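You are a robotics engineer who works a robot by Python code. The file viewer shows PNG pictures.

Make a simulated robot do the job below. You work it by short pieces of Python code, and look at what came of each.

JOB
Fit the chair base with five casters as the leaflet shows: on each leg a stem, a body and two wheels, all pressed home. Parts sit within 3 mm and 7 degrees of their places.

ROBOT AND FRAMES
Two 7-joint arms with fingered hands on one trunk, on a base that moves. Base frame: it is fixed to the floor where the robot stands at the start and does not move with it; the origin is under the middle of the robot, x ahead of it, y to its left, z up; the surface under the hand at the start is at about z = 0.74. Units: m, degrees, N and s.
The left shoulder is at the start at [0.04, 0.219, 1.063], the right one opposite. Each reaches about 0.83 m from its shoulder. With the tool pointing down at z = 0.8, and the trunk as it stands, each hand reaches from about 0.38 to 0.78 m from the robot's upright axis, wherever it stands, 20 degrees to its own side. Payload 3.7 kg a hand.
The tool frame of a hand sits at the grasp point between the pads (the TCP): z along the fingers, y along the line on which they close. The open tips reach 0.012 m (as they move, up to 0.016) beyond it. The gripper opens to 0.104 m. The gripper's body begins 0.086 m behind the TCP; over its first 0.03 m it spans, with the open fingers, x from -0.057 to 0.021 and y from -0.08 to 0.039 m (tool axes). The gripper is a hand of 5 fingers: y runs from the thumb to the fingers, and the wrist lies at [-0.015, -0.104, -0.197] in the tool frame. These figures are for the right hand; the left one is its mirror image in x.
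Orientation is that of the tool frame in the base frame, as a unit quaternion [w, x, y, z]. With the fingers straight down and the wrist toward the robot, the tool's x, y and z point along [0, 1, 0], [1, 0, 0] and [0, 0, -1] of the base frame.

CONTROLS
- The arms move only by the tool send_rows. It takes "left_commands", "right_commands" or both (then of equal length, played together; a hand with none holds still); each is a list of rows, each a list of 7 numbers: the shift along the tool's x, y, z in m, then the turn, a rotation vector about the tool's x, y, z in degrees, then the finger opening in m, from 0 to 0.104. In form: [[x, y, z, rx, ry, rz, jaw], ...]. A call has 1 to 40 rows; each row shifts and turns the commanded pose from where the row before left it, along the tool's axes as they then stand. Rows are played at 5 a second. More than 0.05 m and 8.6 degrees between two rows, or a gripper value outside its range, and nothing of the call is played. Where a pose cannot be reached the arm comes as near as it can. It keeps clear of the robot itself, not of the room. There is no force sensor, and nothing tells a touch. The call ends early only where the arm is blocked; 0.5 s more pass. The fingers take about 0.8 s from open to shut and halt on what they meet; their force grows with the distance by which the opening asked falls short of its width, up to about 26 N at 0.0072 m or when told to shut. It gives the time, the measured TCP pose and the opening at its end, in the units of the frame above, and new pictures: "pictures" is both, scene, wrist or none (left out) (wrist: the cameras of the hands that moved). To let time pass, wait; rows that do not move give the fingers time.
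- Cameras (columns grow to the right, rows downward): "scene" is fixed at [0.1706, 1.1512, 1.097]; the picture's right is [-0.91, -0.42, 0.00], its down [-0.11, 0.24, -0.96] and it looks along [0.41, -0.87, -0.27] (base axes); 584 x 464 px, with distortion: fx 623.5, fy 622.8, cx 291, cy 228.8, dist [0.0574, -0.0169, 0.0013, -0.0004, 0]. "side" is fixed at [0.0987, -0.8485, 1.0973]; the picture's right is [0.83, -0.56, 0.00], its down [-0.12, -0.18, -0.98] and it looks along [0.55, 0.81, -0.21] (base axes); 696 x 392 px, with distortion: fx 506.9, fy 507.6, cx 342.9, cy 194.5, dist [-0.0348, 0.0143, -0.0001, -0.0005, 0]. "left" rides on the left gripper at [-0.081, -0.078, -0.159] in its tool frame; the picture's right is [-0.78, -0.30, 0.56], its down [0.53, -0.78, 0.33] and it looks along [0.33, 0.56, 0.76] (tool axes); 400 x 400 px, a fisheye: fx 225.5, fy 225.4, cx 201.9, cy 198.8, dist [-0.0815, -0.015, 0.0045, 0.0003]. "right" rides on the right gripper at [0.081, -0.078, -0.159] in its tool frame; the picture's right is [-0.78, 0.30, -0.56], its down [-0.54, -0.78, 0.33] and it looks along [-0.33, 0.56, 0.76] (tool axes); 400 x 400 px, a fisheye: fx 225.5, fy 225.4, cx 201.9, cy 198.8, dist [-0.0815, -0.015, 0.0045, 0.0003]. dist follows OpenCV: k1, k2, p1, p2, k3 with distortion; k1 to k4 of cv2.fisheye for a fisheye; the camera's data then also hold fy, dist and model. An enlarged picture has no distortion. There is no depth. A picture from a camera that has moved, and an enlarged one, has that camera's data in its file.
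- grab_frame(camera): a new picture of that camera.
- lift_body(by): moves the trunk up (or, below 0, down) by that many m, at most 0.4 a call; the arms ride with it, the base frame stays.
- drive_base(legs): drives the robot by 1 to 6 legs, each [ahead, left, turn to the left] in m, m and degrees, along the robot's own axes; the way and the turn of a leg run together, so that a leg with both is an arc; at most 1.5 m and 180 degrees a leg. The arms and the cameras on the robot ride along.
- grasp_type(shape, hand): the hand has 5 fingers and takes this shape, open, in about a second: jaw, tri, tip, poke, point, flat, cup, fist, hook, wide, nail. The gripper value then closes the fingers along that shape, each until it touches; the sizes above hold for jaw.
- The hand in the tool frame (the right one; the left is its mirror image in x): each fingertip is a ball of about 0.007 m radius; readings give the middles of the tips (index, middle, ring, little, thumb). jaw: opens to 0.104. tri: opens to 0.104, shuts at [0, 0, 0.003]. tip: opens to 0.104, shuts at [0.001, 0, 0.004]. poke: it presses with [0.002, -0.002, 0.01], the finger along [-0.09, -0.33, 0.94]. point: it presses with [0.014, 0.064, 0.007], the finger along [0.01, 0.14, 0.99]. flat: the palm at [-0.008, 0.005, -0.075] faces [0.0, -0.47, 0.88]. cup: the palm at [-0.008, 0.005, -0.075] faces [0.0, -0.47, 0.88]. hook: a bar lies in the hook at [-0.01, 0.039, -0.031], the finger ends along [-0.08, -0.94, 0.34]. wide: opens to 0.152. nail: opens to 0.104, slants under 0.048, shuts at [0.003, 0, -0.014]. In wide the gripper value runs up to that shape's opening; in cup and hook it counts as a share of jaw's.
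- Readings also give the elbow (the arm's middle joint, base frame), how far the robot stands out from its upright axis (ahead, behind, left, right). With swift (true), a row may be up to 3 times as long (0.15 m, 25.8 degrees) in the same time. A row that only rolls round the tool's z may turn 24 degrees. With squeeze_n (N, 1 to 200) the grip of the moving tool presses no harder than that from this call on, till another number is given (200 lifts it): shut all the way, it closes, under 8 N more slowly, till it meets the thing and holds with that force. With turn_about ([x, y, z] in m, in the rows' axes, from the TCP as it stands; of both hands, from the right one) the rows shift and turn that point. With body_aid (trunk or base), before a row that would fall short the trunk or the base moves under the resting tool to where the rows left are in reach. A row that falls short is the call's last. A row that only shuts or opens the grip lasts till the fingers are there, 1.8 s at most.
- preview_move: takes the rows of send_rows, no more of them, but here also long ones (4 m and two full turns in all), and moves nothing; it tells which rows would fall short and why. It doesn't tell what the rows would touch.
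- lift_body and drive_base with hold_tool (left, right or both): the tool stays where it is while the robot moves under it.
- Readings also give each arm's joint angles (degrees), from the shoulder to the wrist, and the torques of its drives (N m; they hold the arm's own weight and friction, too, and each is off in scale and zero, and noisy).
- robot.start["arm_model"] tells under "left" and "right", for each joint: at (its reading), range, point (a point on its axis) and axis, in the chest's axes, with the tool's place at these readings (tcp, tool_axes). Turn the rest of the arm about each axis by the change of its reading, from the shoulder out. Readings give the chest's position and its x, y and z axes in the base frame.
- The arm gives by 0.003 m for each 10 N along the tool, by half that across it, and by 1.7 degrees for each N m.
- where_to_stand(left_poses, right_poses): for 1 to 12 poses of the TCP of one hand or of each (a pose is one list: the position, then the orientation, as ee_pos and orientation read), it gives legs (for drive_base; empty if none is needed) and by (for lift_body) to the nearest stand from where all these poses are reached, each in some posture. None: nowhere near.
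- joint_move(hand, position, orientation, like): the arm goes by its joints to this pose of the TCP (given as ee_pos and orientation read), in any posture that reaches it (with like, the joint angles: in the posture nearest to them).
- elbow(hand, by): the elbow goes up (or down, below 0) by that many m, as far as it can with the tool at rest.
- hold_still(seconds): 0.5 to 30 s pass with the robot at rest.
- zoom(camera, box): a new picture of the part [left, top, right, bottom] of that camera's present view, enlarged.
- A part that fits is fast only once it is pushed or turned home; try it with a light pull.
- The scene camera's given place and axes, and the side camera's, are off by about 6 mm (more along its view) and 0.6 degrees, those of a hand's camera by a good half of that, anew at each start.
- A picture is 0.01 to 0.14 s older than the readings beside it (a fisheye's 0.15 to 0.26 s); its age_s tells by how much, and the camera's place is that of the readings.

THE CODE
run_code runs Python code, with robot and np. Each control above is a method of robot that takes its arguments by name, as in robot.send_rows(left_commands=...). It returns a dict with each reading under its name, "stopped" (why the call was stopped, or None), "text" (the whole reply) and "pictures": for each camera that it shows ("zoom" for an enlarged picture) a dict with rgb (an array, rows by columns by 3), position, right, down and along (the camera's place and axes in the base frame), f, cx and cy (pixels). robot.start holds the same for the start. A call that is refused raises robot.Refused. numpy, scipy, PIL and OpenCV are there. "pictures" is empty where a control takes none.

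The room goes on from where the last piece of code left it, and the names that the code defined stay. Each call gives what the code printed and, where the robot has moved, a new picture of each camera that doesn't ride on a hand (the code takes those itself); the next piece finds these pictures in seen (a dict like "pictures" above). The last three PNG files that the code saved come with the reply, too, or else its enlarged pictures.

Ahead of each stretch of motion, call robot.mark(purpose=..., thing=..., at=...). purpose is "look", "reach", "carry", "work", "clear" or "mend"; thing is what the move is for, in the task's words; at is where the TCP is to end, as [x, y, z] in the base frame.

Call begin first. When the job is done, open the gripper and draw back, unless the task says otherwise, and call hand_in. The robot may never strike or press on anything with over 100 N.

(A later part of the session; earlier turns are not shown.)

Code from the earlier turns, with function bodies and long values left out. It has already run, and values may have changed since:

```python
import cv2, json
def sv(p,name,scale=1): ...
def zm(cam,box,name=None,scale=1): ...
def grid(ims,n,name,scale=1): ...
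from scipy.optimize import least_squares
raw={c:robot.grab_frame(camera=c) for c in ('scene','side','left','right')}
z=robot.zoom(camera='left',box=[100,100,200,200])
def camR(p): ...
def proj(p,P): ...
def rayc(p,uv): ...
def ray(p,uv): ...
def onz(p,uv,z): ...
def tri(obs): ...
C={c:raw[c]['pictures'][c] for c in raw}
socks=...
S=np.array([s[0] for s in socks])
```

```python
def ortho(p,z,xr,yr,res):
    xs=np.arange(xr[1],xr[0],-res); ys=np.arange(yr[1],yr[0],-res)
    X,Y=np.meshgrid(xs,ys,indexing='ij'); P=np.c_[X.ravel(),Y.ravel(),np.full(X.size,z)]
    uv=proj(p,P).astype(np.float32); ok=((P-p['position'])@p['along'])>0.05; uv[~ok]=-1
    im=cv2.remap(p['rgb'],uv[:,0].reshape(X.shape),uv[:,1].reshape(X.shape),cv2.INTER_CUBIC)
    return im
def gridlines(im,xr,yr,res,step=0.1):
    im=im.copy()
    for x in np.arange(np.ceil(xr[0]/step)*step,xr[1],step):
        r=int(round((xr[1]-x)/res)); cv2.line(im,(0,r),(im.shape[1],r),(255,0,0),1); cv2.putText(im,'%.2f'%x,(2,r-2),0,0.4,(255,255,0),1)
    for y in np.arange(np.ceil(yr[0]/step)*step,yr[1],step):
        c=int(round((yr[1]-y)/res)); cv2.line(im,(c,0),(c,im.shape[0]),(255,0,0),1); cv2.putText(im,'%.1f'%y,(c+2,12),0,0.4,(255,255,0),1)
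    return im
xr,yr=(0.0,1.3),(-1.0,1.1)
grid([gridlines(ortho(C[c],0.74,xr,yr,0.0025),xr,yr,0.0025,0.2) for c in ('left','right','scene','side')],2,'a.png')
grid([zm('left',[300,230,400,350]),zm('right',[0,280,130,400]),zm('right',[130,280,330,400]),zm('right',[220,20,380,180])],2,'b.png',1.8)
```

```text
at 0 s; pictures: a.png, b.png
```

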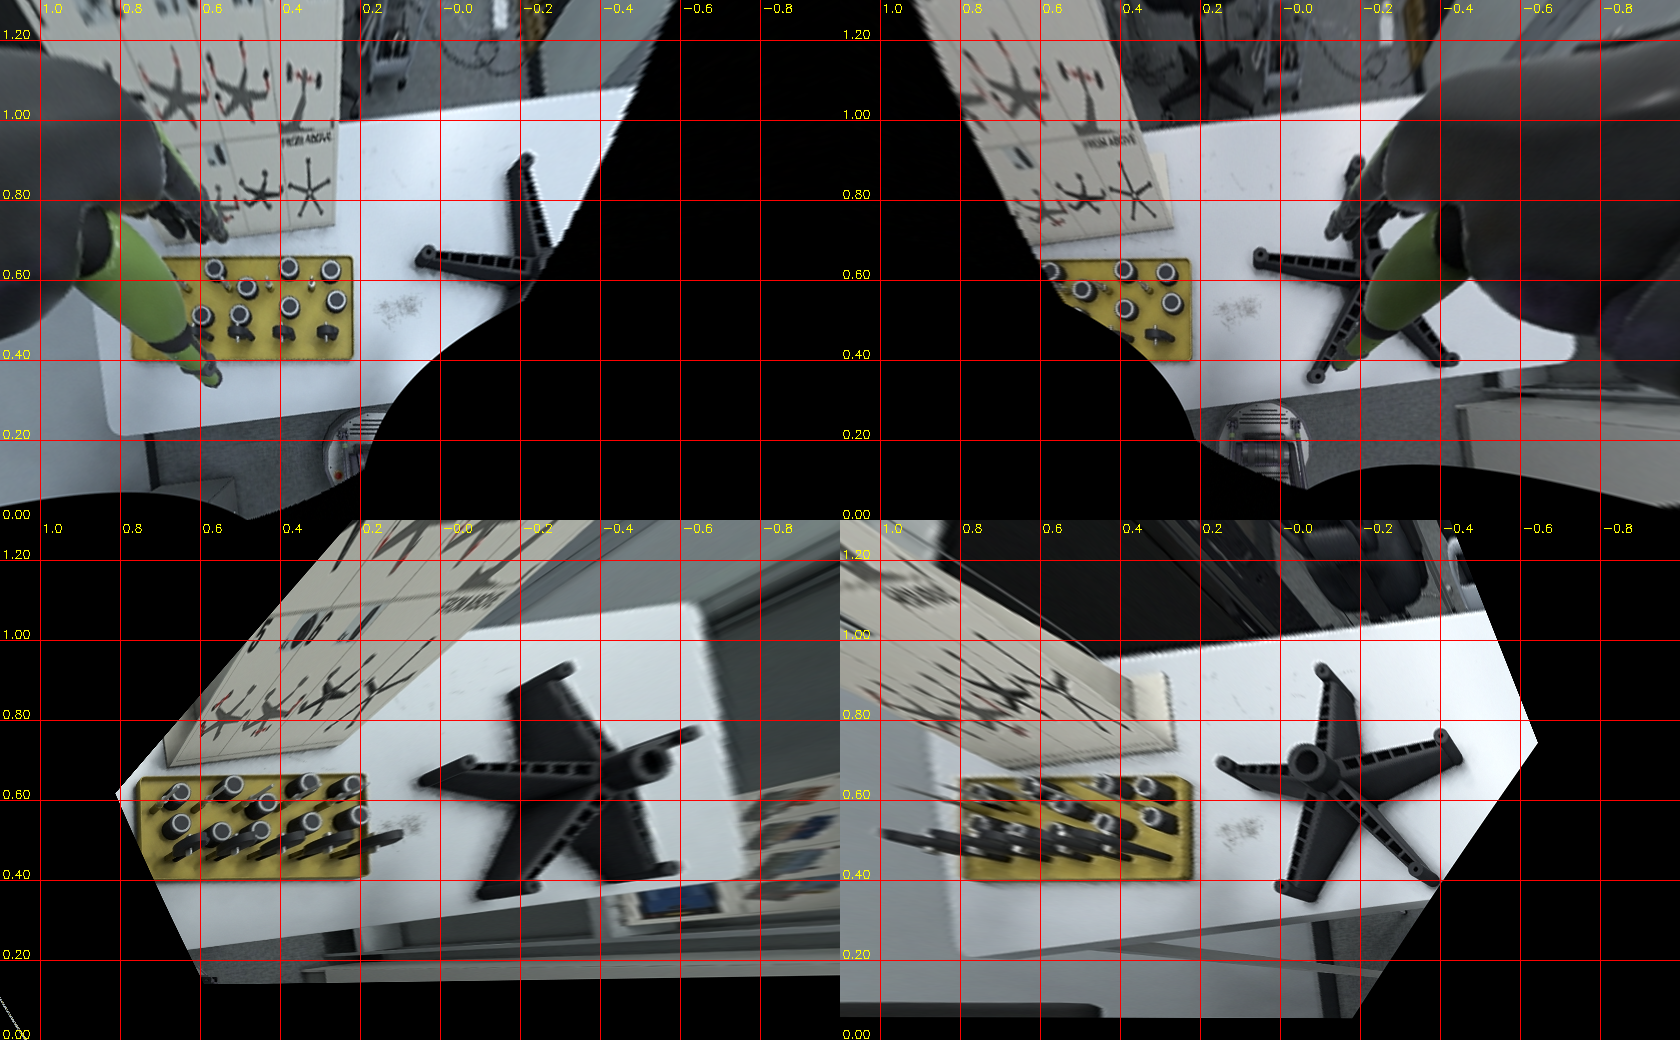

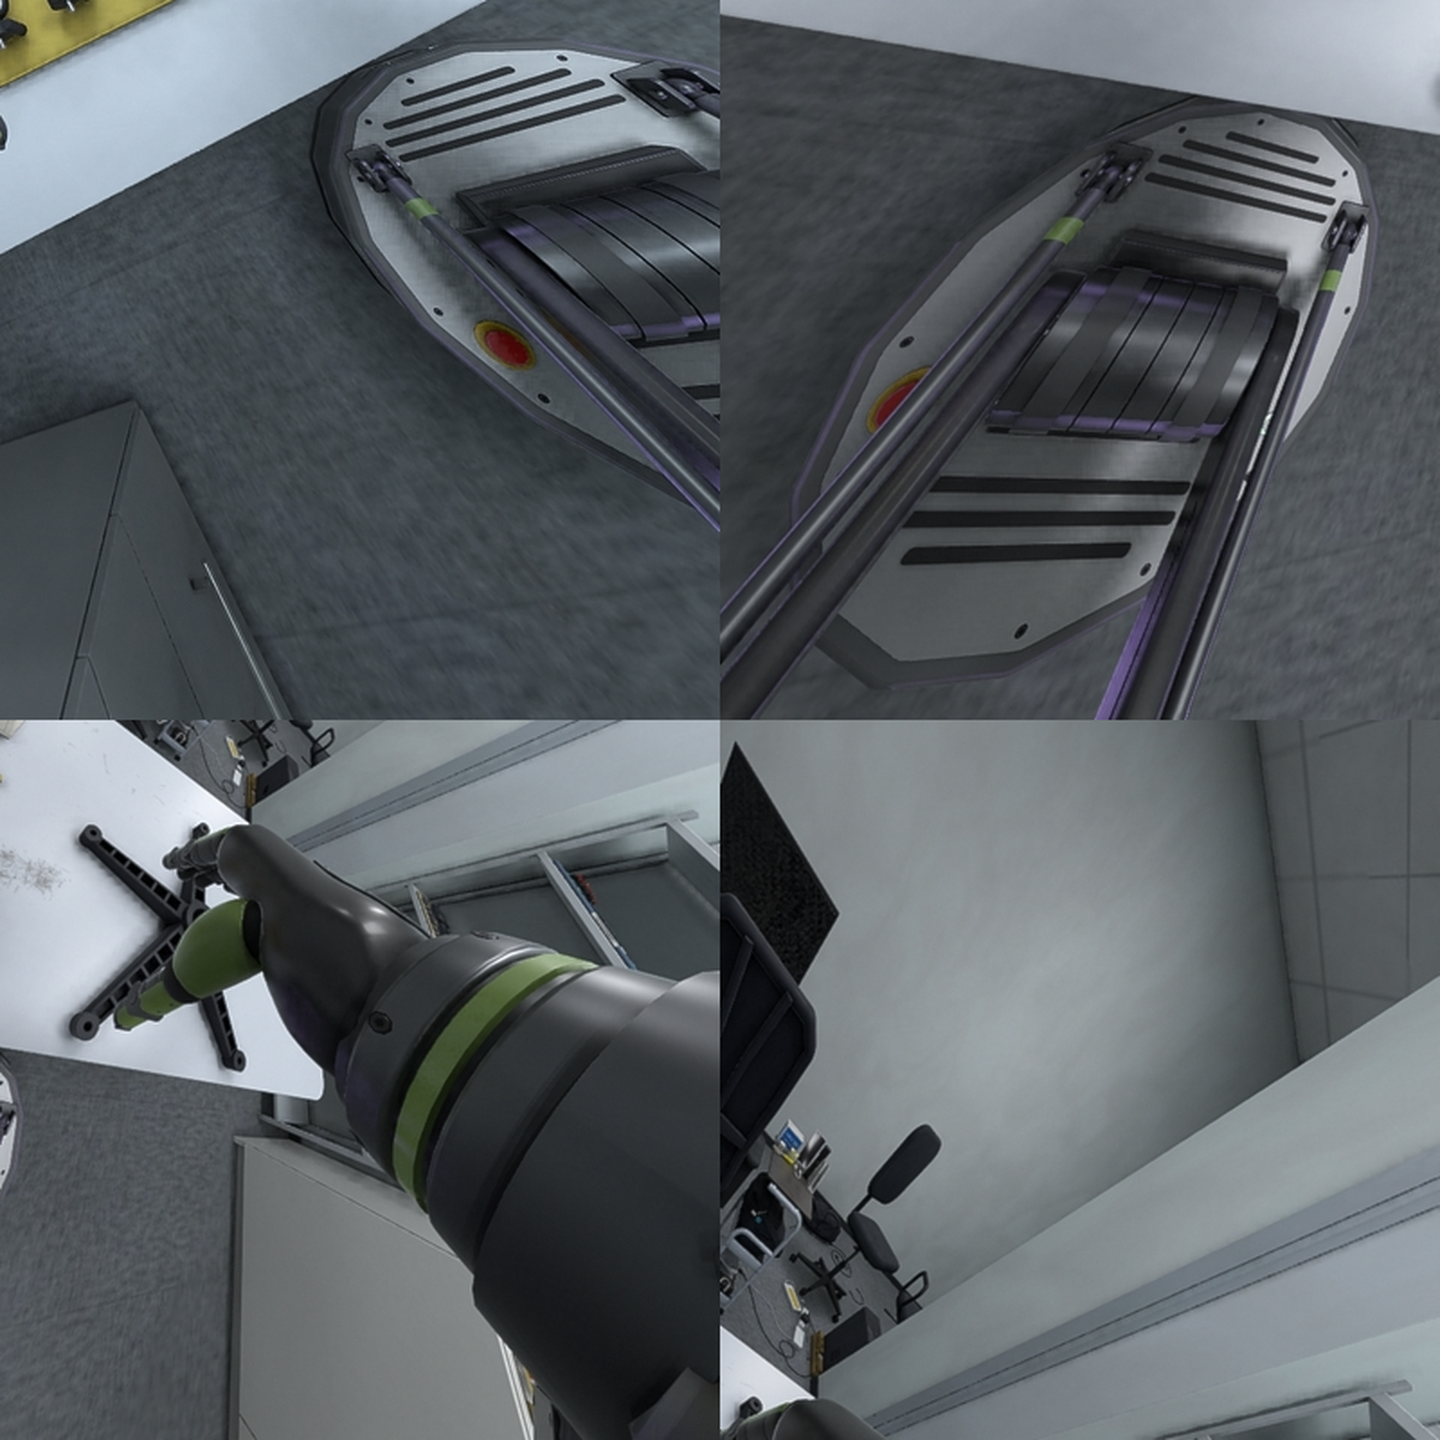

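```python
def zat(cam,P,half,pic=None):
    """zoom on world point P; half = half box width in raw px"""
    p=pic or robot.grab_frame(camera=cam)['pictures'][cam]
    u,v=proj(p,P)[0]; H,W=p['rgb'].shape[:2]; hv=half*H/W
    u=min(max(u,half),W-half); v=min(max(v,hv),H-hv)
    return robot.zoom(camera=cam,box=[int(round(u-half)),int(round(v-hv)),int(round(u+half)),int(round(v+hv))])['pictures']['zoom']
# leaflet plane from corners
c1=tri([(C['left'],(265.5,127)),(C['side'],(303,223)),(C['scene'],(215,265)),(C['right'],(99,101))])
c2=tri([(C['left'],(194.5,48)),(C['side'],(349,119)),(C['scene'],(127,110))])
c3=tri([(C['left'],(161,213)),(C['side'],(228,196)),(C['scene'],(58,380))])
print(c1,c2,c3)
O=c2[0]; ex=(c1[0]-c3[0]); Lx=np.linalg.norm(ex); ex/=Lx; ey=c1[0]-c2[0]; ey-=ex*(ey@ex); Ly=np.linalg.norm(ey); ey/=Ly
def planeview(p,O,ex,ey,a,b,res):
    A,B=np.meshgrid(np.arange(a[0],a[1],res),np.arange(b[0],b[1],res))
    P=O+A.reshape(-1,1)*ex+B.reshape(-1,1)*ey; uv=proj(p,P).astype(np.float32)
    return cv2.remap(p['rgb'],uv[:,0].reshape(A.shape),uv[:,1].reshape(A.shape),cv2.INTER_CUBIC)
ims=[]
for (a,b,cam,h) in [(-0.155,0.095,'left',27),(-0.055,0.095,'left',27),(-0.155,0.2,'left',27),(-0.055,0.2,'left',27),(-0.155,0.095,'scene',55),(-0.055,0.2,'side',45)]:
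    z=zat(cam,O+a*ex+b*ey,h,C[cam]); ims.append(planeview(z,O,ex,ey,(a-.055,a+.055),(b-.055,b+.055),0.0002))
grid(ims,3,'a.png')
```

```text
(array([0.7291, 0.2668, 0.7424]), [0.0029846580176385445, 0.005296036787440412, 0.0007514062662664548, 0.006374583222275187]) (array([0.8816, 0.2836, 1.0042]), [0.0017242702537661068, 0.0023077766703200105, 0.002836750721480501]) (array([0.684 , 0.6798, 0.743 ]), [0.006950272255703601, 0.0038188604075896594, 0.0034645854891509633])
at 0 s; pictures: a.png
```

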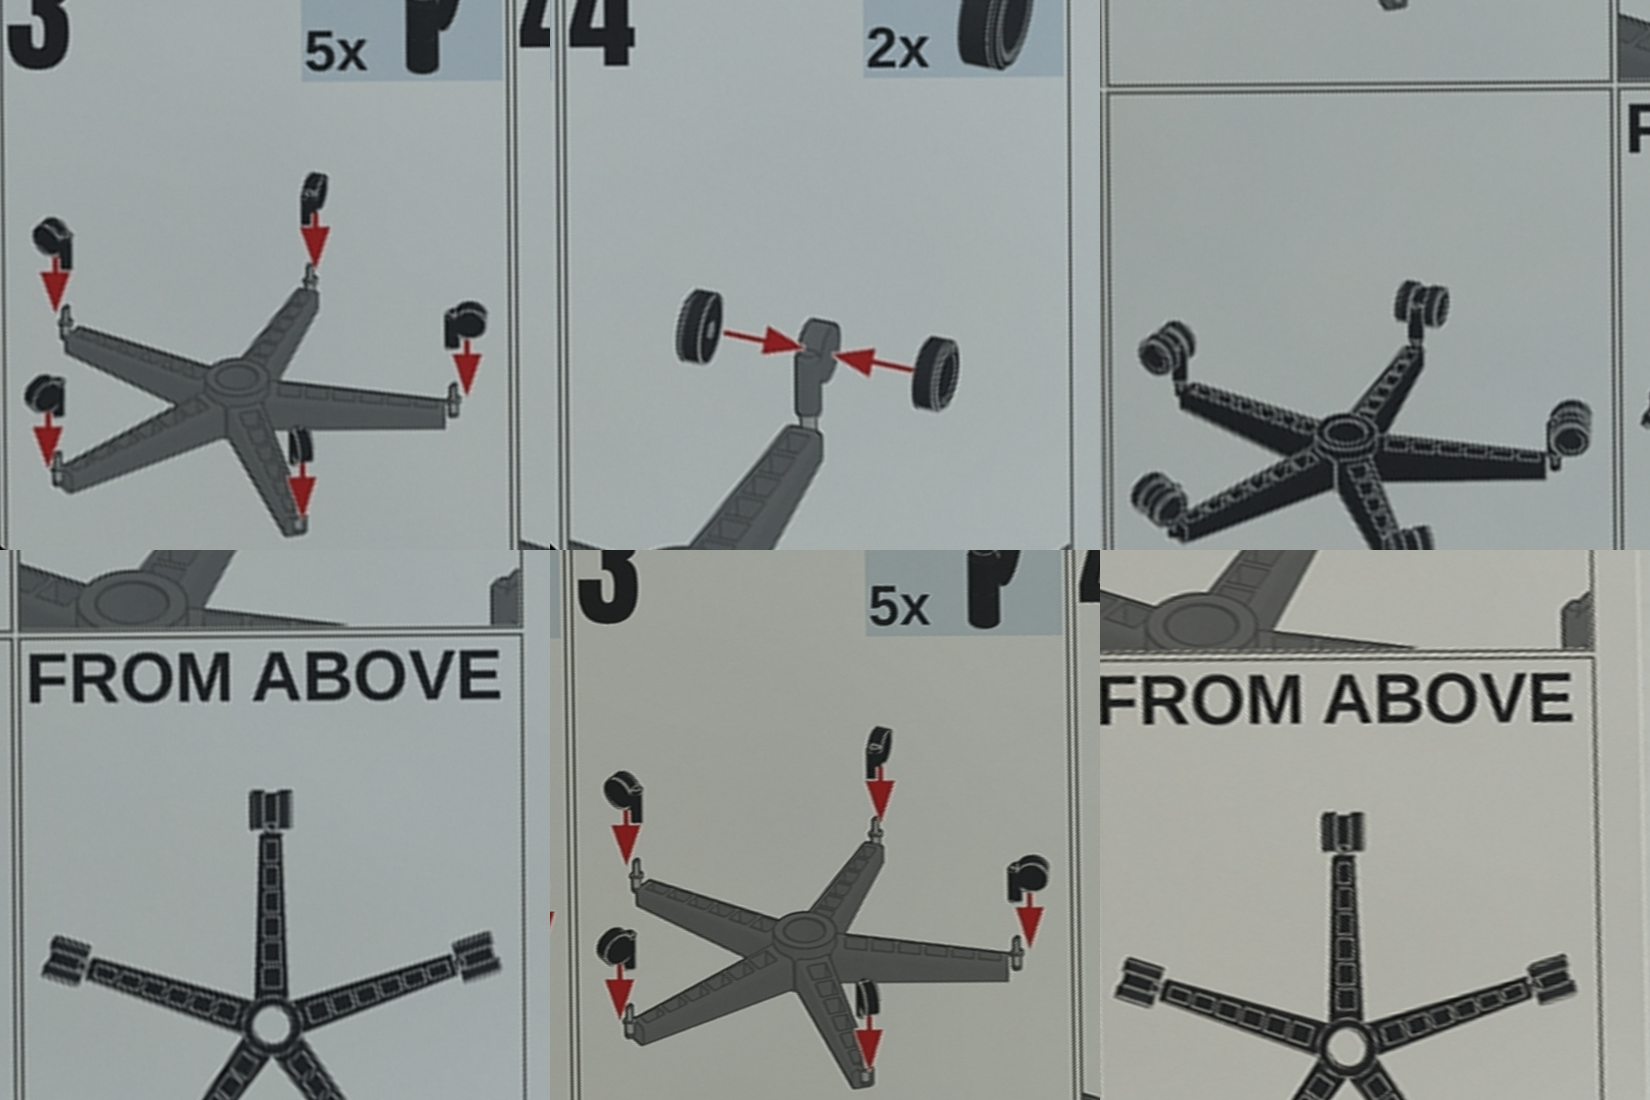

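```python
from scipy.ndimage import map_coordinates, gaussian_filter
W0=[[0.6135,0.2721],[0.5368,0.2615],[0.6125,0.3748],[0.5227,0.3726],[0.5681,0.4716],[0.6087,0.5489],[0.5038,0.4905],[0.4995,0.5768]]
for uv in [(120,380),(176,395)]: W0.append(onz(C['scene'],uv,0.762)[:2])
W0=np.array([[w[0],w[1],0.762] for w in W0]); print(W0)
ZW={}
for cam,h in (('left',20),('right',22),('scene',48),('side',50)):
    for i,w in enumerate(W0):
        u,v=proj(C[cam],w)[0]; H,Wd=C[cam]['rgb'].shape[:2]
        if 8<u<Wd-8 and 8<v<H-8: 
            ZW[cam,i]=zat(cam,w,h,C[cam]); ZW[cam,i]['cam']=cam
print({k:round(v['f']) for k,v in ZW.items()})
def crop(p,P,r,out=200):
    u,v=proj(p,P)[0]; X=(np.array(P)-p['position'])@p['along']; rr=r*p['f']/X
    s=out/(2*rr); M=np.array([[s,0,out/2-s*u],[0,s,out/2-s*v]]); return cv2.warpAffine(p['rgb'],M,(out,out),flags=cv2.INTER_CUBIC)
ims=[]
for k,p in ZW.items():
    im=crop(p,W0[k[1]],0.04); cv2.putText(im,'%s %d'%k,(2,12),0,0.45,(255,0,0),1); ims.append(im)
grid(ims,8,'a.png')
```

```text
[[0.6135 0.2721 0.762 ]
 [0.5368 0.2615 0.762 ]
 [0.6125 0.3748 0.762 ]
 [0.5227 0.3726 0.762 ]
 [0.5681 0.4716 0.762 ]
 [0.6087 0.5489 0.762 ]
 [0.5038 0.4905 0.762 ]
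 [0.4995 0.5768 0.762 ]
 [0.5906 0.6812 0.762 ]
 [0.5185 0.682  0.762 ]]
{('left', 0): 1492, ('left', 1): 1492, ('left', 2): 1492, ('left', 3): 1492, ('left', 4): 1492, ('left', 5): 1492, ('left', 6): 1492, ('left', 7): 1492, ('left', 8): 1492, ('left', 9): 1492, ('right', 0): 892, ('right', 1): 817, ('right', 2): 534, ('right', 3): 440, ('right', 4): 239, ('right', 5): 261, ('scene', 0): 3792, ('scene', 1): 3792, ('scene', 2): 3744, ('scene', 3): 3794, ('scene', 4): 3752, ('scene', 5): 3801, ('scene', 6): 3798, ('scene', 7): 3804, ('scene', 8): 3813, ('scene', 9): 3817, ('side', 0): 3517, ('side', 1): 3511, ('side', 2): 3460, ('side', 3): 3455, ('side', 4): 3455, ('side', 5): 3508, ('side', 6): 3497, ('side', 7): 3494, ('side', 8): 3503, ('side', 9): 3491}
at 0 s; pictures: a.png
```

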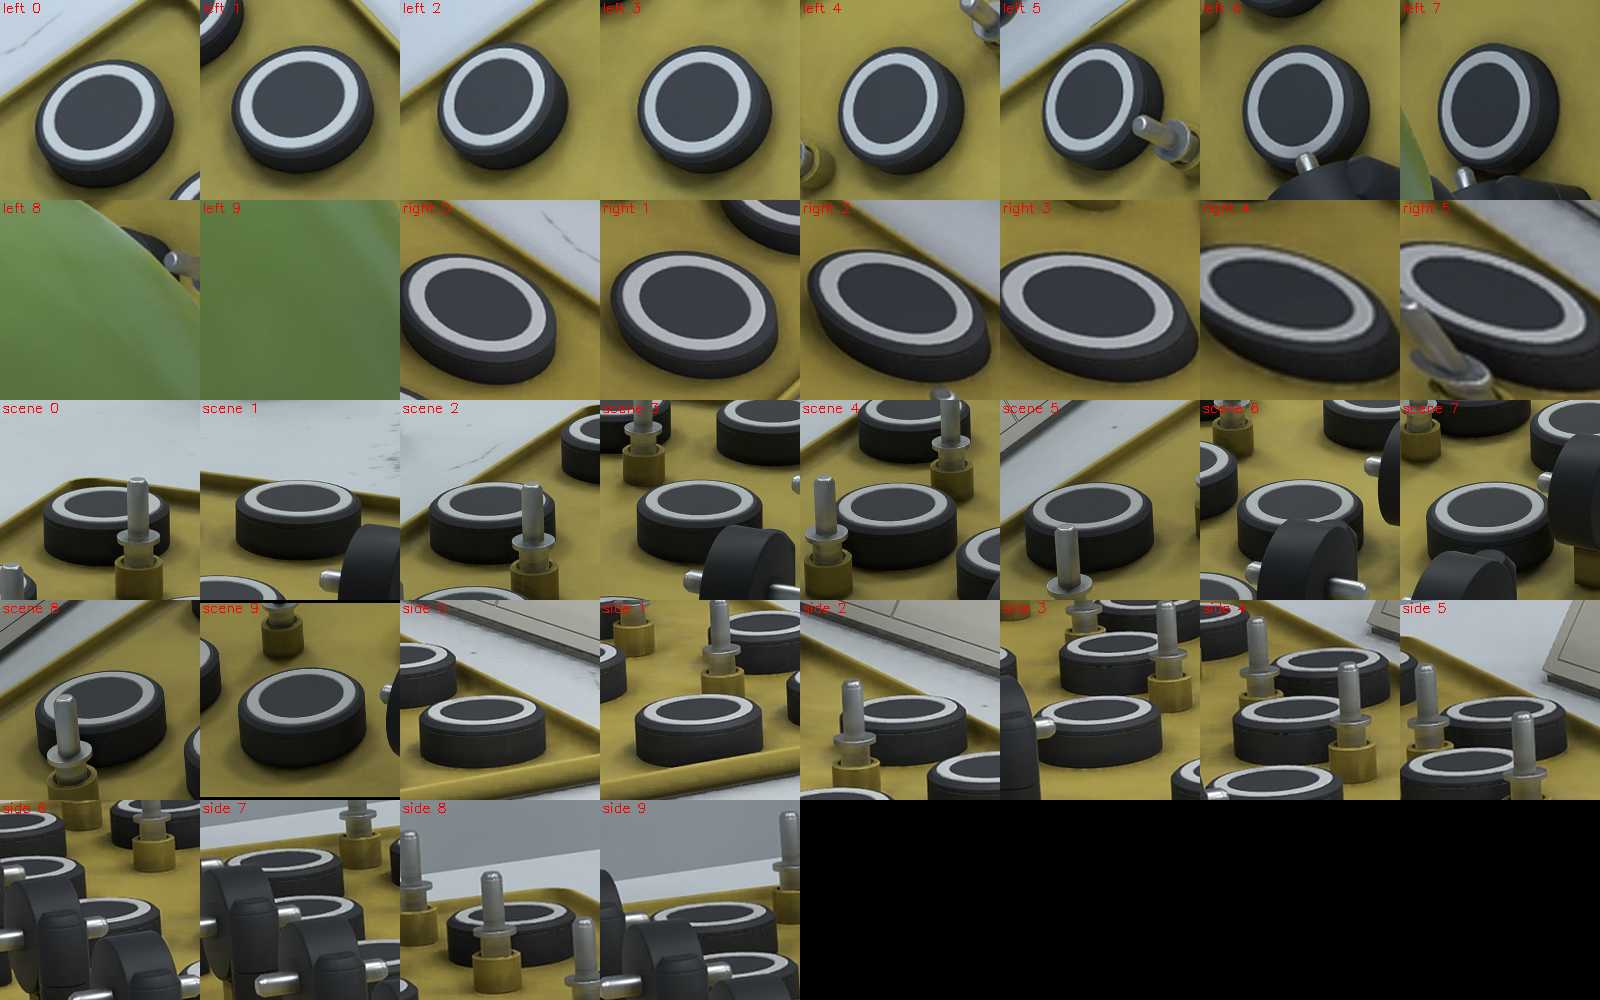

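```python
ZS={};ZT={};ZB={}
S0=S.copy(); HUB0=np.array([0.5915,-0.2048,0.80])
T0=np.array([[0.569,0.3215,0.78],[0.572,0.4206,0.78],[0.565,0.517,0.78],[0.566,0.6158,0.78],[0.566,0.715,0.78]])
B0=np.array([[0.451,0.286,0.785],[0.4485,0.383,0.785],[0.449,0.476,0.785],[0.447,0.57,0.785],[0.447,0.665,0.785]])
for D_,L in ((ZS,list(S0)+[HUB0]),(ZT,T0),(ZB,B0)):
  for cam,h in (('left',20),('right',22),('scene',48),('side',57)):
    for i,w in enumerate(L):
        if (w-C[cam]['position'])@C[cam]['along']<0.1: continue
        u,v=proj(C[cam],w)[0]; H,Wd=C[cam]['rgb'].shape[:2]
        if 8<u<Wd-8 and 8<v<H-8: 
            D_[cam,i]=zat(cam,w,h,C[cam]); D_[cam,i]['cam']=cam
def sheet(D_,L,r,name,n=7,out=230):
    ims=[]
    for k,p in D_.items():
        im=crop(p,L[k[1]],r,out); cv2.putText(im,'%s %d'%k,(2,12),0,0.45,(255,0,0),1); ims.append(im)
    grid(ims,n,name)
sheet(ZS,list(S0)+[HUB0],0.045,'a.png'); sheet(ZT,T0,0.04,'b.png'); sheet(ZB,B0,0.055,'c.png')
```

```text
at 0 s; pictures: a.png, b.png, c.png
```

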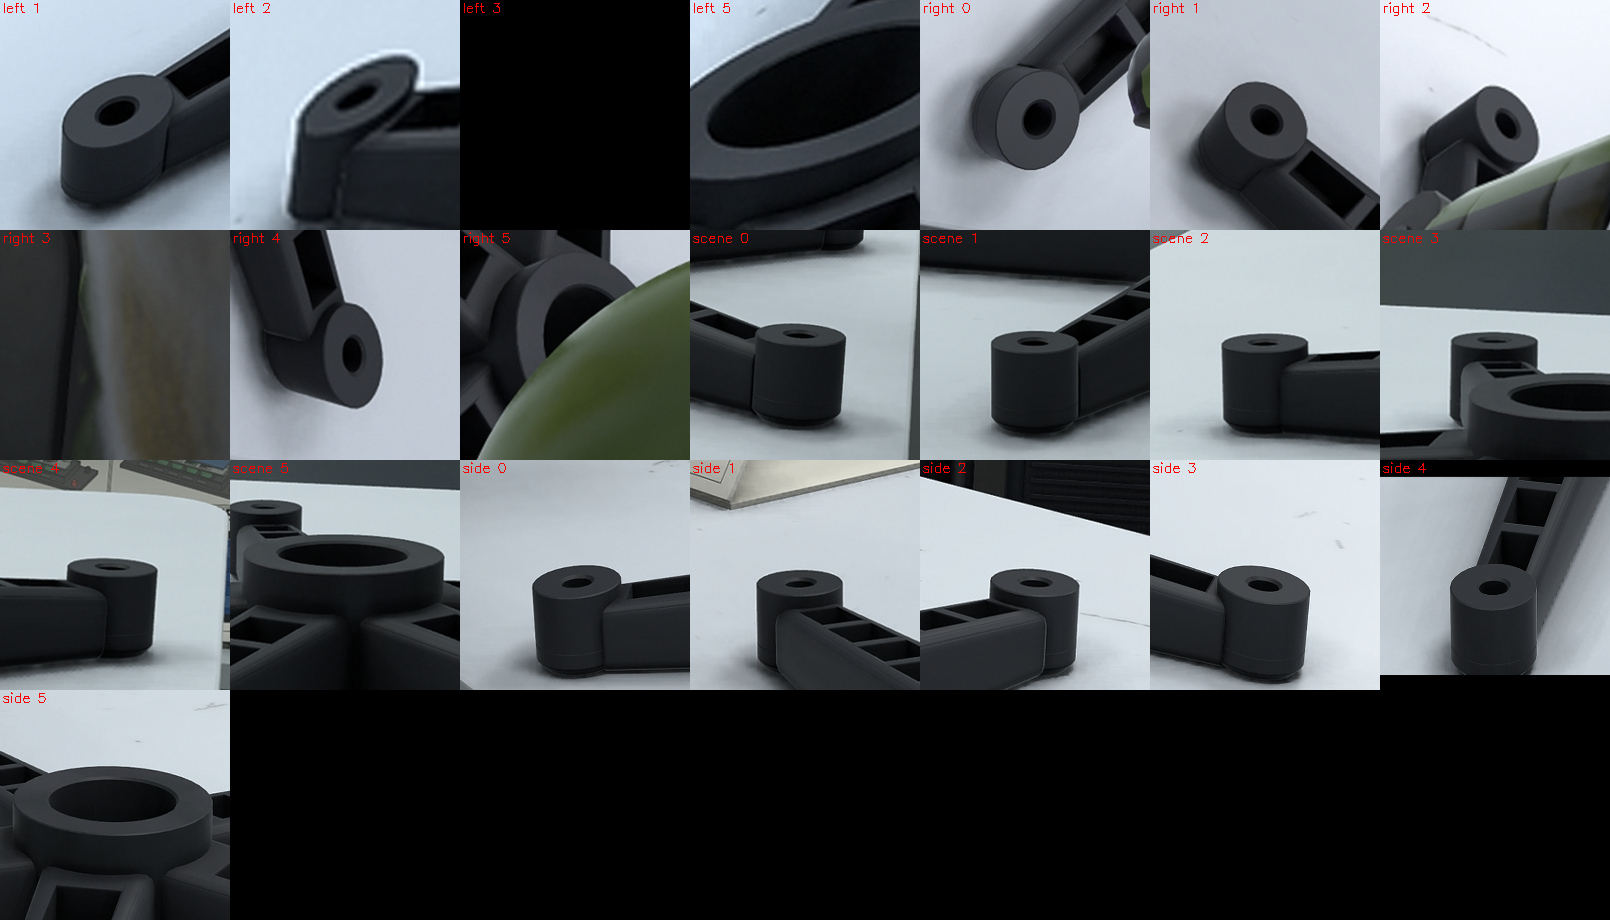

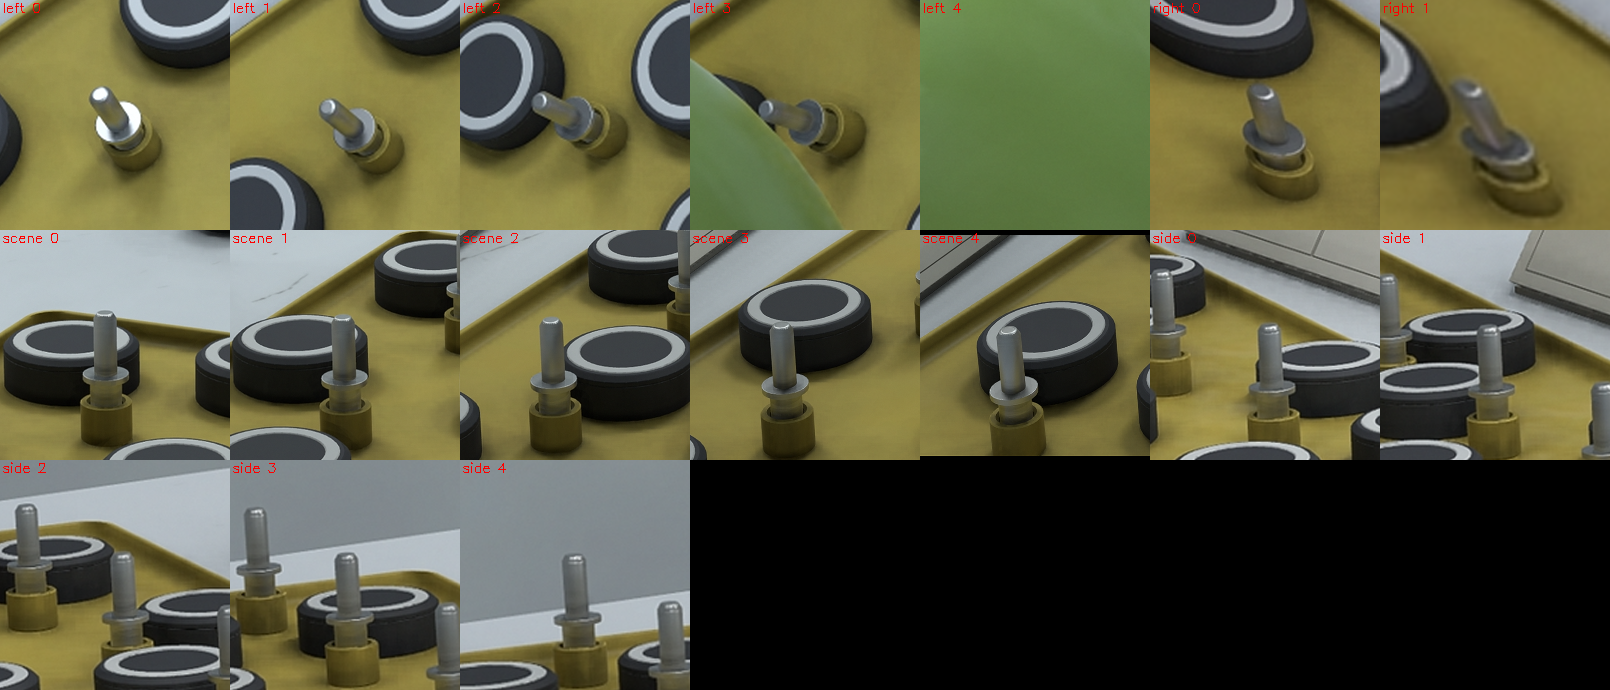

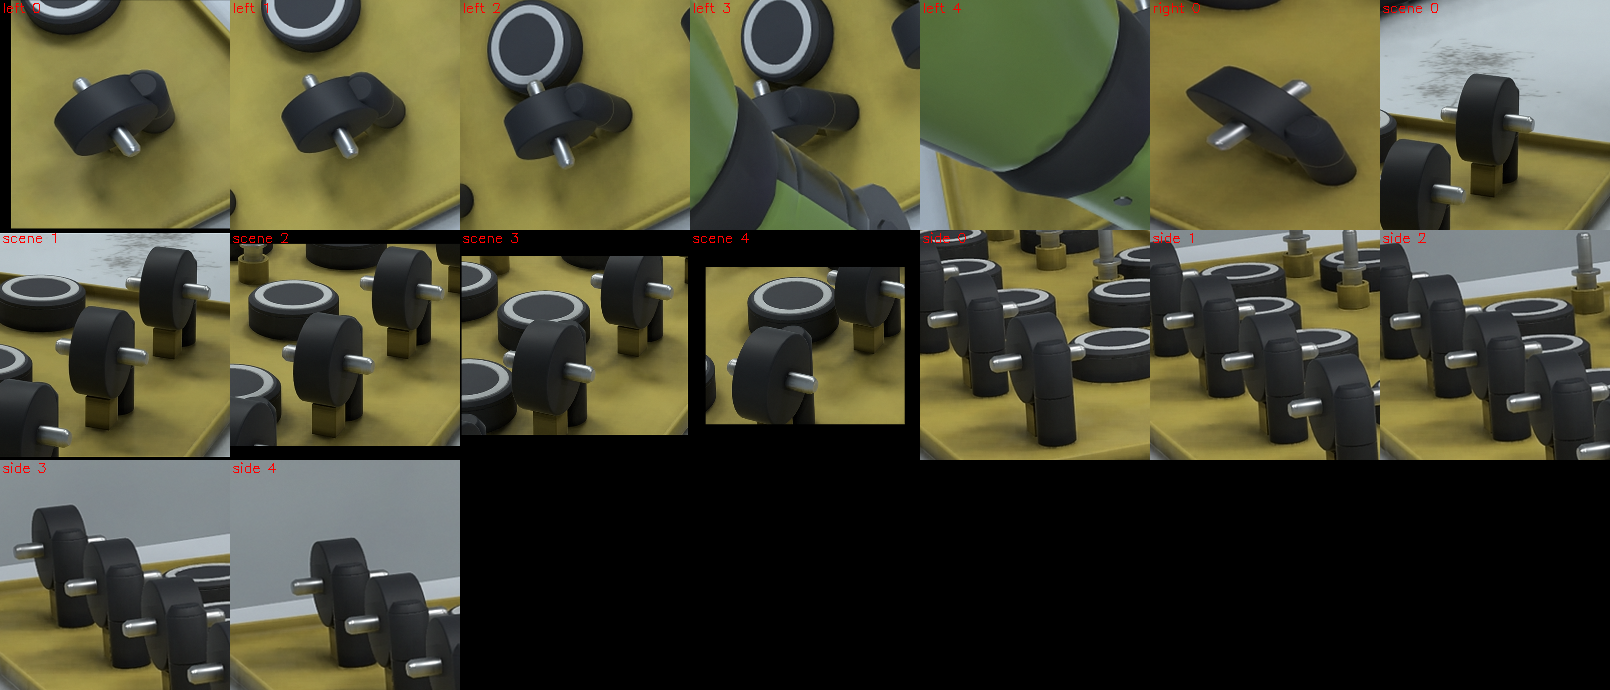

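```python
def unit(v): v=np.asarray(v,float); return v/np.linalg.norm(v,axis=-1,keepdims=True)
def basis(n):
    n=unit(n); a=np.array([1.,0,0]) if abs(n[0])<0.8 else np.array([0,1.,0]); u=unit(a-n*(a@n)); return u,np.cross(n,u)
def circ(c,n,r,pol=0,N=60,a0=0,a1=360,u=None):
    n=unit(n)
    if u is None: u,v=basis(n)
    else: u=unit(u-n*(u@n)); v=np.cross(n,u)
    a=np.radians(np.linspace(a0,a1,N,endpoint=False))[:,None]; o=np.cos(a)*u+np.sin(a)*v
    return (c+r*o,np.cross(n,o),o,pol)
def sil(c,n,r,t0,t1,eye,pol=0,N=12,sides=(1,-1)):
    n=unit(n); w=eye-c; w=w-n*(w@n); D=np.linalg.norm(w); w/=D; s=np.cross(n,w); ca=r/D; sa=np.sqrt(1-ca*ca)
    t=np.linspace(t0,t1,N)[:,None]; P=[];O=[]
    for sg in sides:
        o=ca*w+sg*sa*s; P.append(c+t*n+r*o); O.append(np.tile(o,(N,1)))
    P=np.vstack(P); return (P,np.tile(n,(len(P),1)),np.vstack(O),pol)
def prep(p):
    if 'g' not in p:
        f=p['rgb'].astype(np.float32); p['g']=[gaussian_filter(np.sqrt(f[...,i]+4)*16,0.8) for i in range(3)]
        p['gl']=[gaussian_filter(f[...,i],0.8) for i in range(3)]
    return p['gl']
def cat(curves):
    return np.vstack([c[0] for c in curves]),np.vstack([c[1] for c in curves]),np.vstack([c[2] for c in curves]),np.concatenate([np.full(len(c[0]),c[3]) for c in curves])
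def imnormals(p,P,T,O):
    uv=proj(p,P); t=unit(proj(p,P+1e-4*T)-uv); n=np.c_[t[:,1],-t[:,0]]; o=proj(p,P+1e-4*O)-uv
    n*=np.where((n*o).sum(1)<0,-1,1)[:,None]; return uv,n
def edge_resp(p,uv,n,pol,s):
    g=prep(p); Q=uv[:,None,:]+s[None,:,None]*n[:,None,:]; t=np.c_[-n[:,1],n[:,0]]
    d=0
    for k in (-1.2,0,1.2):
        A=Q+0.5*n[:,None,:]+k*t[:,None,:]; B=A-n[:,None,:]
        d=d+np.stack([map_coordinates(c,[A[...,1],A[...,0]],order=1,mode='nearest')-map_coordinates(c,[B[...,1],B[...,0]],order=1,mode='nearest') for c in g],-1)/3
    mag=np.sqrt((d**2).mean(-1)); lum=d.mean(-1)
    return np.where(pol[:,None]==0,mag,lum*pol[:,None])
def find_edges(p,curves,rng,thr=2.0):
    P,T,O,pol=cat(curves); uv,n=imnormals(p,P,T,O); s=np.arange(-rng,rng+.01,0.25)
    R=edge_resp(p,uv,n,pol,s); Rw=R*np.exp(-0.5*(s/(rng*0.9))**2)
    pk=np.zeros_like(R,bool); pk[:,1:-1]=(R[:,1:-1]>=R[:,:-2])&(R[:,1:-1]>=R[:,2:]); Rw=np.where(pk,Rw,-1e3)
    j=Rw.argmax(1); i=np.arange(len(j)); H,W=p['rgb'].shape[:2]
    ok=(Rw[i,j]>0)&(R[i,j]>thr)&(uv[:,0]>2)&(uv[:,0]<W-3)&(uv[:,1]>2)&(uv[:,1]<H-3)
    j2=np.clip(j,2,len(s)-3); a,b,c=R[i,j2-2],R[i,j2],R[i,j2+2]; off=np.clip(0.5*(a-c)/np.minimum(a-2*b+c,-1e-6),-1,1)*0.5
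    return uv+(s[j2]+off)[:,None]*n,n,ok,R[i,j]
def coarse(p,curves,rng,cap=15):
    P,T,O,pol=cat(curves); uv,n=imnormals(p,P,T,O); g=prep(p)
    gx=[np.gradient(gaussian_filter(c,0.8),axis=1) for c in g]; gy=[np.gradient(gaussian_filter(c,0.8),axis=0) for c in g]
    sh=np.stack(np.meshgrid(np.arange(-rng,rng+1),np.arange(-rng,rng+1)),-1).reshape(-1,2); H,W=g[0].shape
    Q=np.round(uv[None]+sh[:,None]).astype(int); X=np.clip(Q[...,0],0,W-1); Y=np.clip(Q[...,1],0,H-1)
    d=np.stack([a[Y,X]*n[:,0]+b[Y,X]*n[:,1] for a,b in zip(gx,gy)],-1)
    R=np.where(pol==0,np.sqrt((d**2).mean(-1)),d.mean(-1)*pol); sc=np.tanh(R/cap).mean(1); k=sc.argmax(); return sh[k],sc[k]
def fit(pics,model,x0,sig=None,rngs=(5,3,2),thr=2.0,xp=None):
    """model(x,p)->curves; sig: prior sigma"""
    x=np.array(x0,float); xp=x.copy() if xp is None else np.array(xp,float); sig=np.full(len(x),1.0) if sig is None else np.array(sig,float)
    for rng in rngs:
        E=[find_edges(p,model(x,p),rng,thr) for p in pics]
        def res(y):
            y=xp+y*sig; r=[]
            for p,(m,n,ok,_) in zip(pics,E):
                uv=proj(p,np.vstack([c[0] for c in model(y,p)])); r.append(((uv-m)*n).sum(1)[ok]*p.get('w',1))
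            r=np.concatenate(r); fs=max(0.4,rng/5); r=np.sign(r)*fs*np.sqrt(np.log1p((r/fs)**2))
            return np.r_[r,(y-xp)/sig]
        o=least_squares(res,(x-xp)/sig,x_scale='jac',diff_step=None,method='lm'); x=xp+o.x*sig
    r=o.fun[:-len(x)]; cov=np.linalg.pinv(o.jac.T@o.jac)
    return x,dict(n=len(r),tot=sum(len(e[2]) for e in E),med=float(np.median(abs(r))) if len(r) else 9,sd=np.sqrt(np.diag(cov))*sig,E=E)
def over(p,curves,P,r,out=400,gam=1.0,txt=None,pts=None):
    u,v=proj(p,P)[0]; X=(np.array(P)-p['position'])@p['along']; rr=r*p['f']/X; s=out/(2*rr)
    im=crop(p,P,r,out)
    if gam!=1: im=(255*(im/255.)**gam).astype(np.uint8)
    im=np.ascontiguousarray(im)
    if curves:
        for q in (proj(p,cat(curves)[0])-[u,v])*s+out/2: cv2.circle(im,(int(round(q[0]*16)),int(round(q[1]*16))),12,(255,0,0),-1,cv2.LINE_AA,4)
    if pts is not None:
        for q in (proj(p,pts)-[u,v])*s+out/2: cv2.drawMarker(im,(int(round(q[0])),int(round(q[1]))),(0,255,255),0,9,1)
    if txt: cv2.putText(im,txt,(2,12),0,0.45,(255,0,255),1)
    return im
Z=np.array([0,0,1.])
def fit2d(p,mk,P0,crng,extra0=(),esig=(),cap=15,thr=2.0):
    P0=np.array(P0,float); X=(P0-p['position'])@p['along']
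    sh,sc=coarse(p,mk(P0,p,*extra0),crng,cap); k=X/p['f']
    m=lambda x,p: mk(P0+x[0]*p['right']+x[1]*p['down'],p,*x[2:])
    x,info=fit([p],m,np.r_[sh*k,extra0],np.r_[0.01,0.01,esig],thr=thr); info['sc']=sc
    return P0+x[0]*p['right']+x[1]*p['down'],x[2:],info,m(x,p)
mring=lambda c,p,ri,ro:[circ(c,Z,ri,1),circ(c,Z,ro,-1)]
OBS=[];ims=[]
for k,p in ZW.items():
    if k in [('left',8),('left',9),('right',4),('right',5),('side',7),('side',6)]: continue
    P,e,info,cv=fit2d(p,mring,W0[k[1]],30,(0.0158,0.0205),(0.002,0.002))
    print(k,P-W0[k[1]],e,info['n'],round(info['med'],2)); OBS.append((p,('w',k[1]),proj(p,P)[0])); ims.append(over(p,cv,P,0.03,200,txt=str(k)))
grid(ims,8,'a.png')
```

```text
('left', 0) [-0.0033  0.0035 -0.0009] [0.0169 0.0214] 120 0.1
('left', 1) [0.0007 0.0006 0.0008] [0.0168 0.0214] 120 0.11
('left', 2) [0.0021 0.0015 0.0022] [0.0167 0.0213] 120 0.09
('left', 3) [0.0001 0.0016 0.0008] [0.0168 0.0214] 120 0.08
('left', 4) [0.0003 0.0041 0.002 ] [0.0167 0.0213] 120 0.09
('left', 5) [0.0017 0.0034 0.0027] [0.0167 0.0213] 120 0.08
('left', 6) [-0.0006  0.0027  0.0008] [0.0167 0.0214] 117 0.07
('left', 7) [0.0006 0.0057 0.0029] [0.0166 0.0213] 120 0.08
('right', 0) [-0.0037  0.0056 -0.0052] [0.0169 0.0217] 120 0.06
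('right', 1) [-0.0011  0.0008 -0.0011] [0.0167 0.0215] 120 0.05
('right', 2) [ 0.0004  0.0009 -0.0001] [0.0166 0.0214] 120 0.06
('right', 3) [-0.0015  0.0026 -0.0022] [0.0167 0.0215] 120 0.06
('scene', 0) [-0.0023 -0.0007 -0.0014] [0.0167 0.0216] 97 0.32
('scene', 1) [0.0008 0.0001 0.0009] [0.0166 0.0215] 120 0.23
('scene', 2) [ 0.0031  0.0015 -0.0003] [0.0165 0.0216] 96 0.36
('scene', 3) [0.0004 0.0001 0.0003] [0.0167 0.0215] 120 0.31
('scene', 4) [ 0.0024  0.0016 -0.0015] [0.0167 0.0215] 120 0.27
('scene', 5) [ 0.0042  0.0025 -0.0019] [0.0167 0.0215] 110 0.26
('scene', 6) [-0.      0.0002 -0.0006] [0.0166 0.0214] 93 0.32
('scene', 7) [ 0.004   0.0027 -0.0028] [0.0164 0.0214] 80 0.32
('scene', 8) [ 0.0002 -0.0003  0.0012] [0.0164 0.0213] 98 0.24
('scene', 9) [-0.0003 -0.0007  0.0019] [0.0165 0.0213] 109 0.26
('side', 0) [-0.0065  0.0034 -0.0037] [0.0164 0.0214] 120 0.24
('side', 1) [-0.0011 -0.0002 -0.0034] [0.0164 0.0214] 120 0.21
('side', 2) [ 0.0006 -0.0013 -0.0033] [0.0162 0.0211] 112 0.27
('side', 3) [-0.0017  0.0001 -0.0038] [0.0164 0.0213] 117 0.21
('side', 4) [-0.0018  0.0003 -0.0033] [0.0162 0.0215] 108 0.17
('side', 5) [-0.     -0.0009 -0.0034] [0.0163 0.0212] 118 0.21
('side', 8) [ 0.0029 -0.0033 -0.0051] [0.0163 0.0214] 107 0.18
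('side', 9) [ 0.0027 -0.0032 -0.0052] [0.0163 0.0213] 107 0.2
at 0 s; pictures: a.png
```

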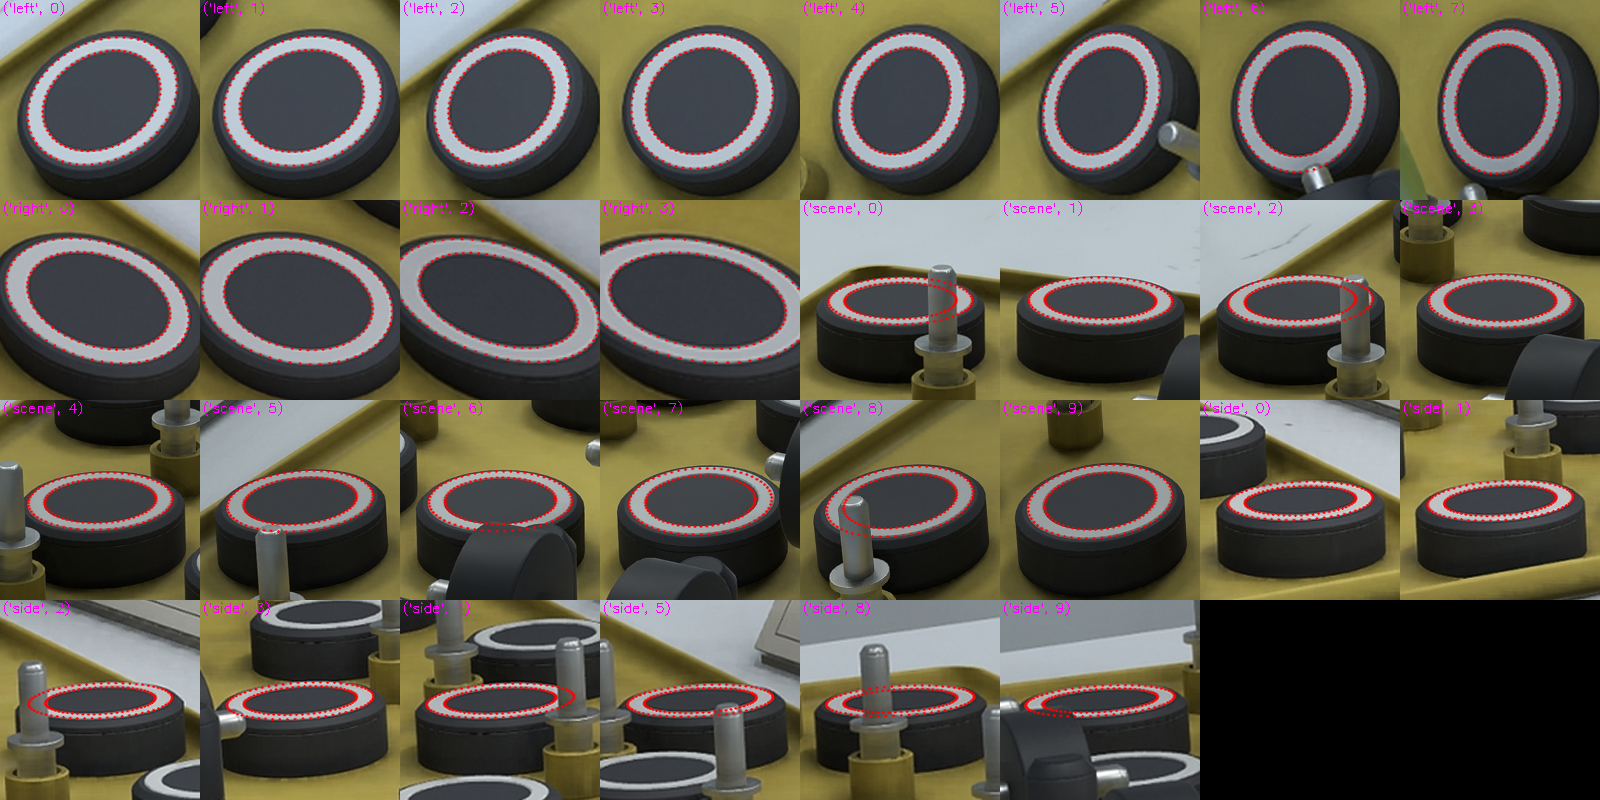

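```python
RI,RO=0.0167,0.0214
OBS=[]
for k,p in ZW.items():
    if k in [('left',8),('left',9),('right',4),('right',5),('side',7),('side',6)]: continue
    P,e,info,cv=fit2d(p,mring,W0[k[1]],45,(RI,RO),(0.002,0.002))
    OBS.append((p,('w',k[1]),proj(p,P)[0]))
    if k==('scene',7): print(P-W0[7],info['n'],info['med'])
def msock(c,p,R=0.017,rh=0.0056,dz=0.0012):
    return [circ(c,Z,R,0,60),circ(c-Z*dz,Z,rh,1,40),sil(c,Z,R,-0.025,-0.003,p['position'],1,8)]
ims=[]
for k,p in ZS.items():
    if k[1]==5 or k in [('left',3),('left',2),('right',3)]: continue
    P,e,info,cv=fit2d(p,msock,S0[k[1]],30,(0.017,0.0056,0.0012),(0.002,0.002,0.0003),cap=6,thr=1.0)
    print(k,P-S0[k[1]],e,info['n'],round(info['med'],2)); OBS.append((p,('s',k[1]),proj(p,P)[0])); ims.append(over(p,cv,P,0.028,300,0.6,txt=str(k)))
grid(ims,5,'a.png')
def mstem(c,p,rp=0.004,rc=0.008,L=0.022):
    e=p['position']; return [sil(c,Z,rp,0.004,L-0.002,e,0,12),circ(c,Z,rc,0,40),circ(c+Z*L,Z,rp-0.001,0,16)]
ims=[]
T0[:,2]=0.768
for k,p in ZT.items():
    if k in [('left',4),('right',1)]: continue
    P,e,info,cv=fit2d(p,mstem,T0[k[1]],45,(0.004,0.008,0.022),(0.001,0.001,0.003),cap=8,thr=1.5)
    print(k,P-T0[k[1]],e,info['n'],round(info['med'],2)); p['fitP']=P; ims.append(over(p,cv,P+Z*0.003,0.028,300,txt=str(k)))
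grid(ims,5,'b.png')
```

```text
[ 0.0036  0.0025 -0.0025] 118 0.3836700300249038
('left', 1) [ 0.0012 -0.0014  0.0003] [0.0167 0.0056 0.0012] 111 0.16
('right', 0) [-0.0008 -0.0019  0.0003] [0.0167 0.0057 0.0014] 110 0.23
('right', 1) [-0.0013 -0.0014 -0.0003] [0.0167 0.0057 0.0013] 113 0.21
('right', 2) [-0.0013 -0.0056  0.0015] [0.0168 0.0056 0.001 ] 113 0.2
('right', 4) [-0.0021 -0.0045  0.0005] [0.017  0.0056 0.0009] 109 0.15
('scene', 0) [ 0.0023 -0.0002  0.0041] [0.0173 0.0048 0.0007] 111 0.3
('scene', 1) [ 0.0007 -0.0001  0.0014] [0.0166 0.0048 0.0009] 113 0.35
('scene', 2) [ 0.0003 -0.0002  0.001 ] [0.0168 0.0044 0.0007] 109 0.29
('scene', 3) [ 0.0005 -0.0004  0.002 ] [0.0168 0.0045 0.0006] 108 0.26
('scene', 4) [ 0.0014 -0.0003  0.0031] [0.017  0.0046 0.0007] 108 0.32
('side', 0) [ 0.0001 -0.0008 -0.0025] [0.0169 0.0055 0.0007] 107 0.23
('side', 1) [-0.0022  0.0008 -0.0028] [0.0168 0.0052 0.0008] 112 0.28
('side', 2) [-0.0006 -0.0003 -0.0027] [0.017  0.0053 0.0007] 108 0.27
('side', 3) [-0.001  -0.0002 -0.0036] [0.017  0.0056 0.0008] 103 0.21
('side', 4) [-0.0012 -0.0003 -0.0043] [0.0169 0.0056 0.0008] 111 0.23
('left', 0) [0.003  0.0005 0.0024] [0.004  0.0078 0.021 ] 71 0.14
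('left', 1) [0.0001 0.002  0.0009] [0.004  0.008  0.0218] 72 0.18
('left', 2) [0.0038 0.0044 0.0046] [0.004  0.0081 0.022 ] 74 0.15
('left', 3) [0.0025 0.0059 0.0044] [0.004  0.0077 0.0213] 75 0.19
('right', 0) [ 0.0009 -0.0002  0.0007] [0.004  0.0081 0.0222] 73 0.17
('scene', 0) [0.0034 0.0011 0.0016] [0.0041 0.0081 0.022 ] 79 0.28
('scene', 1) [0.0006 0.0002 0.0001] [0.0041 0.0081 0.0222] 79 0.24
('scene', 2) [ 0.0072  0.0036 -0.0007] [0.004  0.0081 0.0223] 72 0.23
('scene', 3) [ 0.0068  0.0039 -0.0024] [0.0041 0.0081 0.0226] 73 0.19
('scene', 4) [-0.0023 -0.0025  0.0048] [0.0035 0.0079 0.0214] 29 0.42
('side', 0) [ 0.0011 -0.0014 -0.0028] [0.0039 0.0082 0.0212] 78 0.26
('side', 1) [-0.002   0.0006 -0.0028] [0.004  0.0076 0.0218] 74 0.24
('side', 2) [ 0.002  -0.0019 -0.002 ] [0.004  0.0078 0.0221] 77 0.22
('side', 3) [ 0.0004 -0.0007 -0.0016] [0.0039 0.0086 0.0212] 75 0.2
('side', 4) [-0.0003 -0.0004 -0.0025] [0.004  0.0079 0.0208] 76 0.16
at 0 s; pictures: a.png, b.png
```

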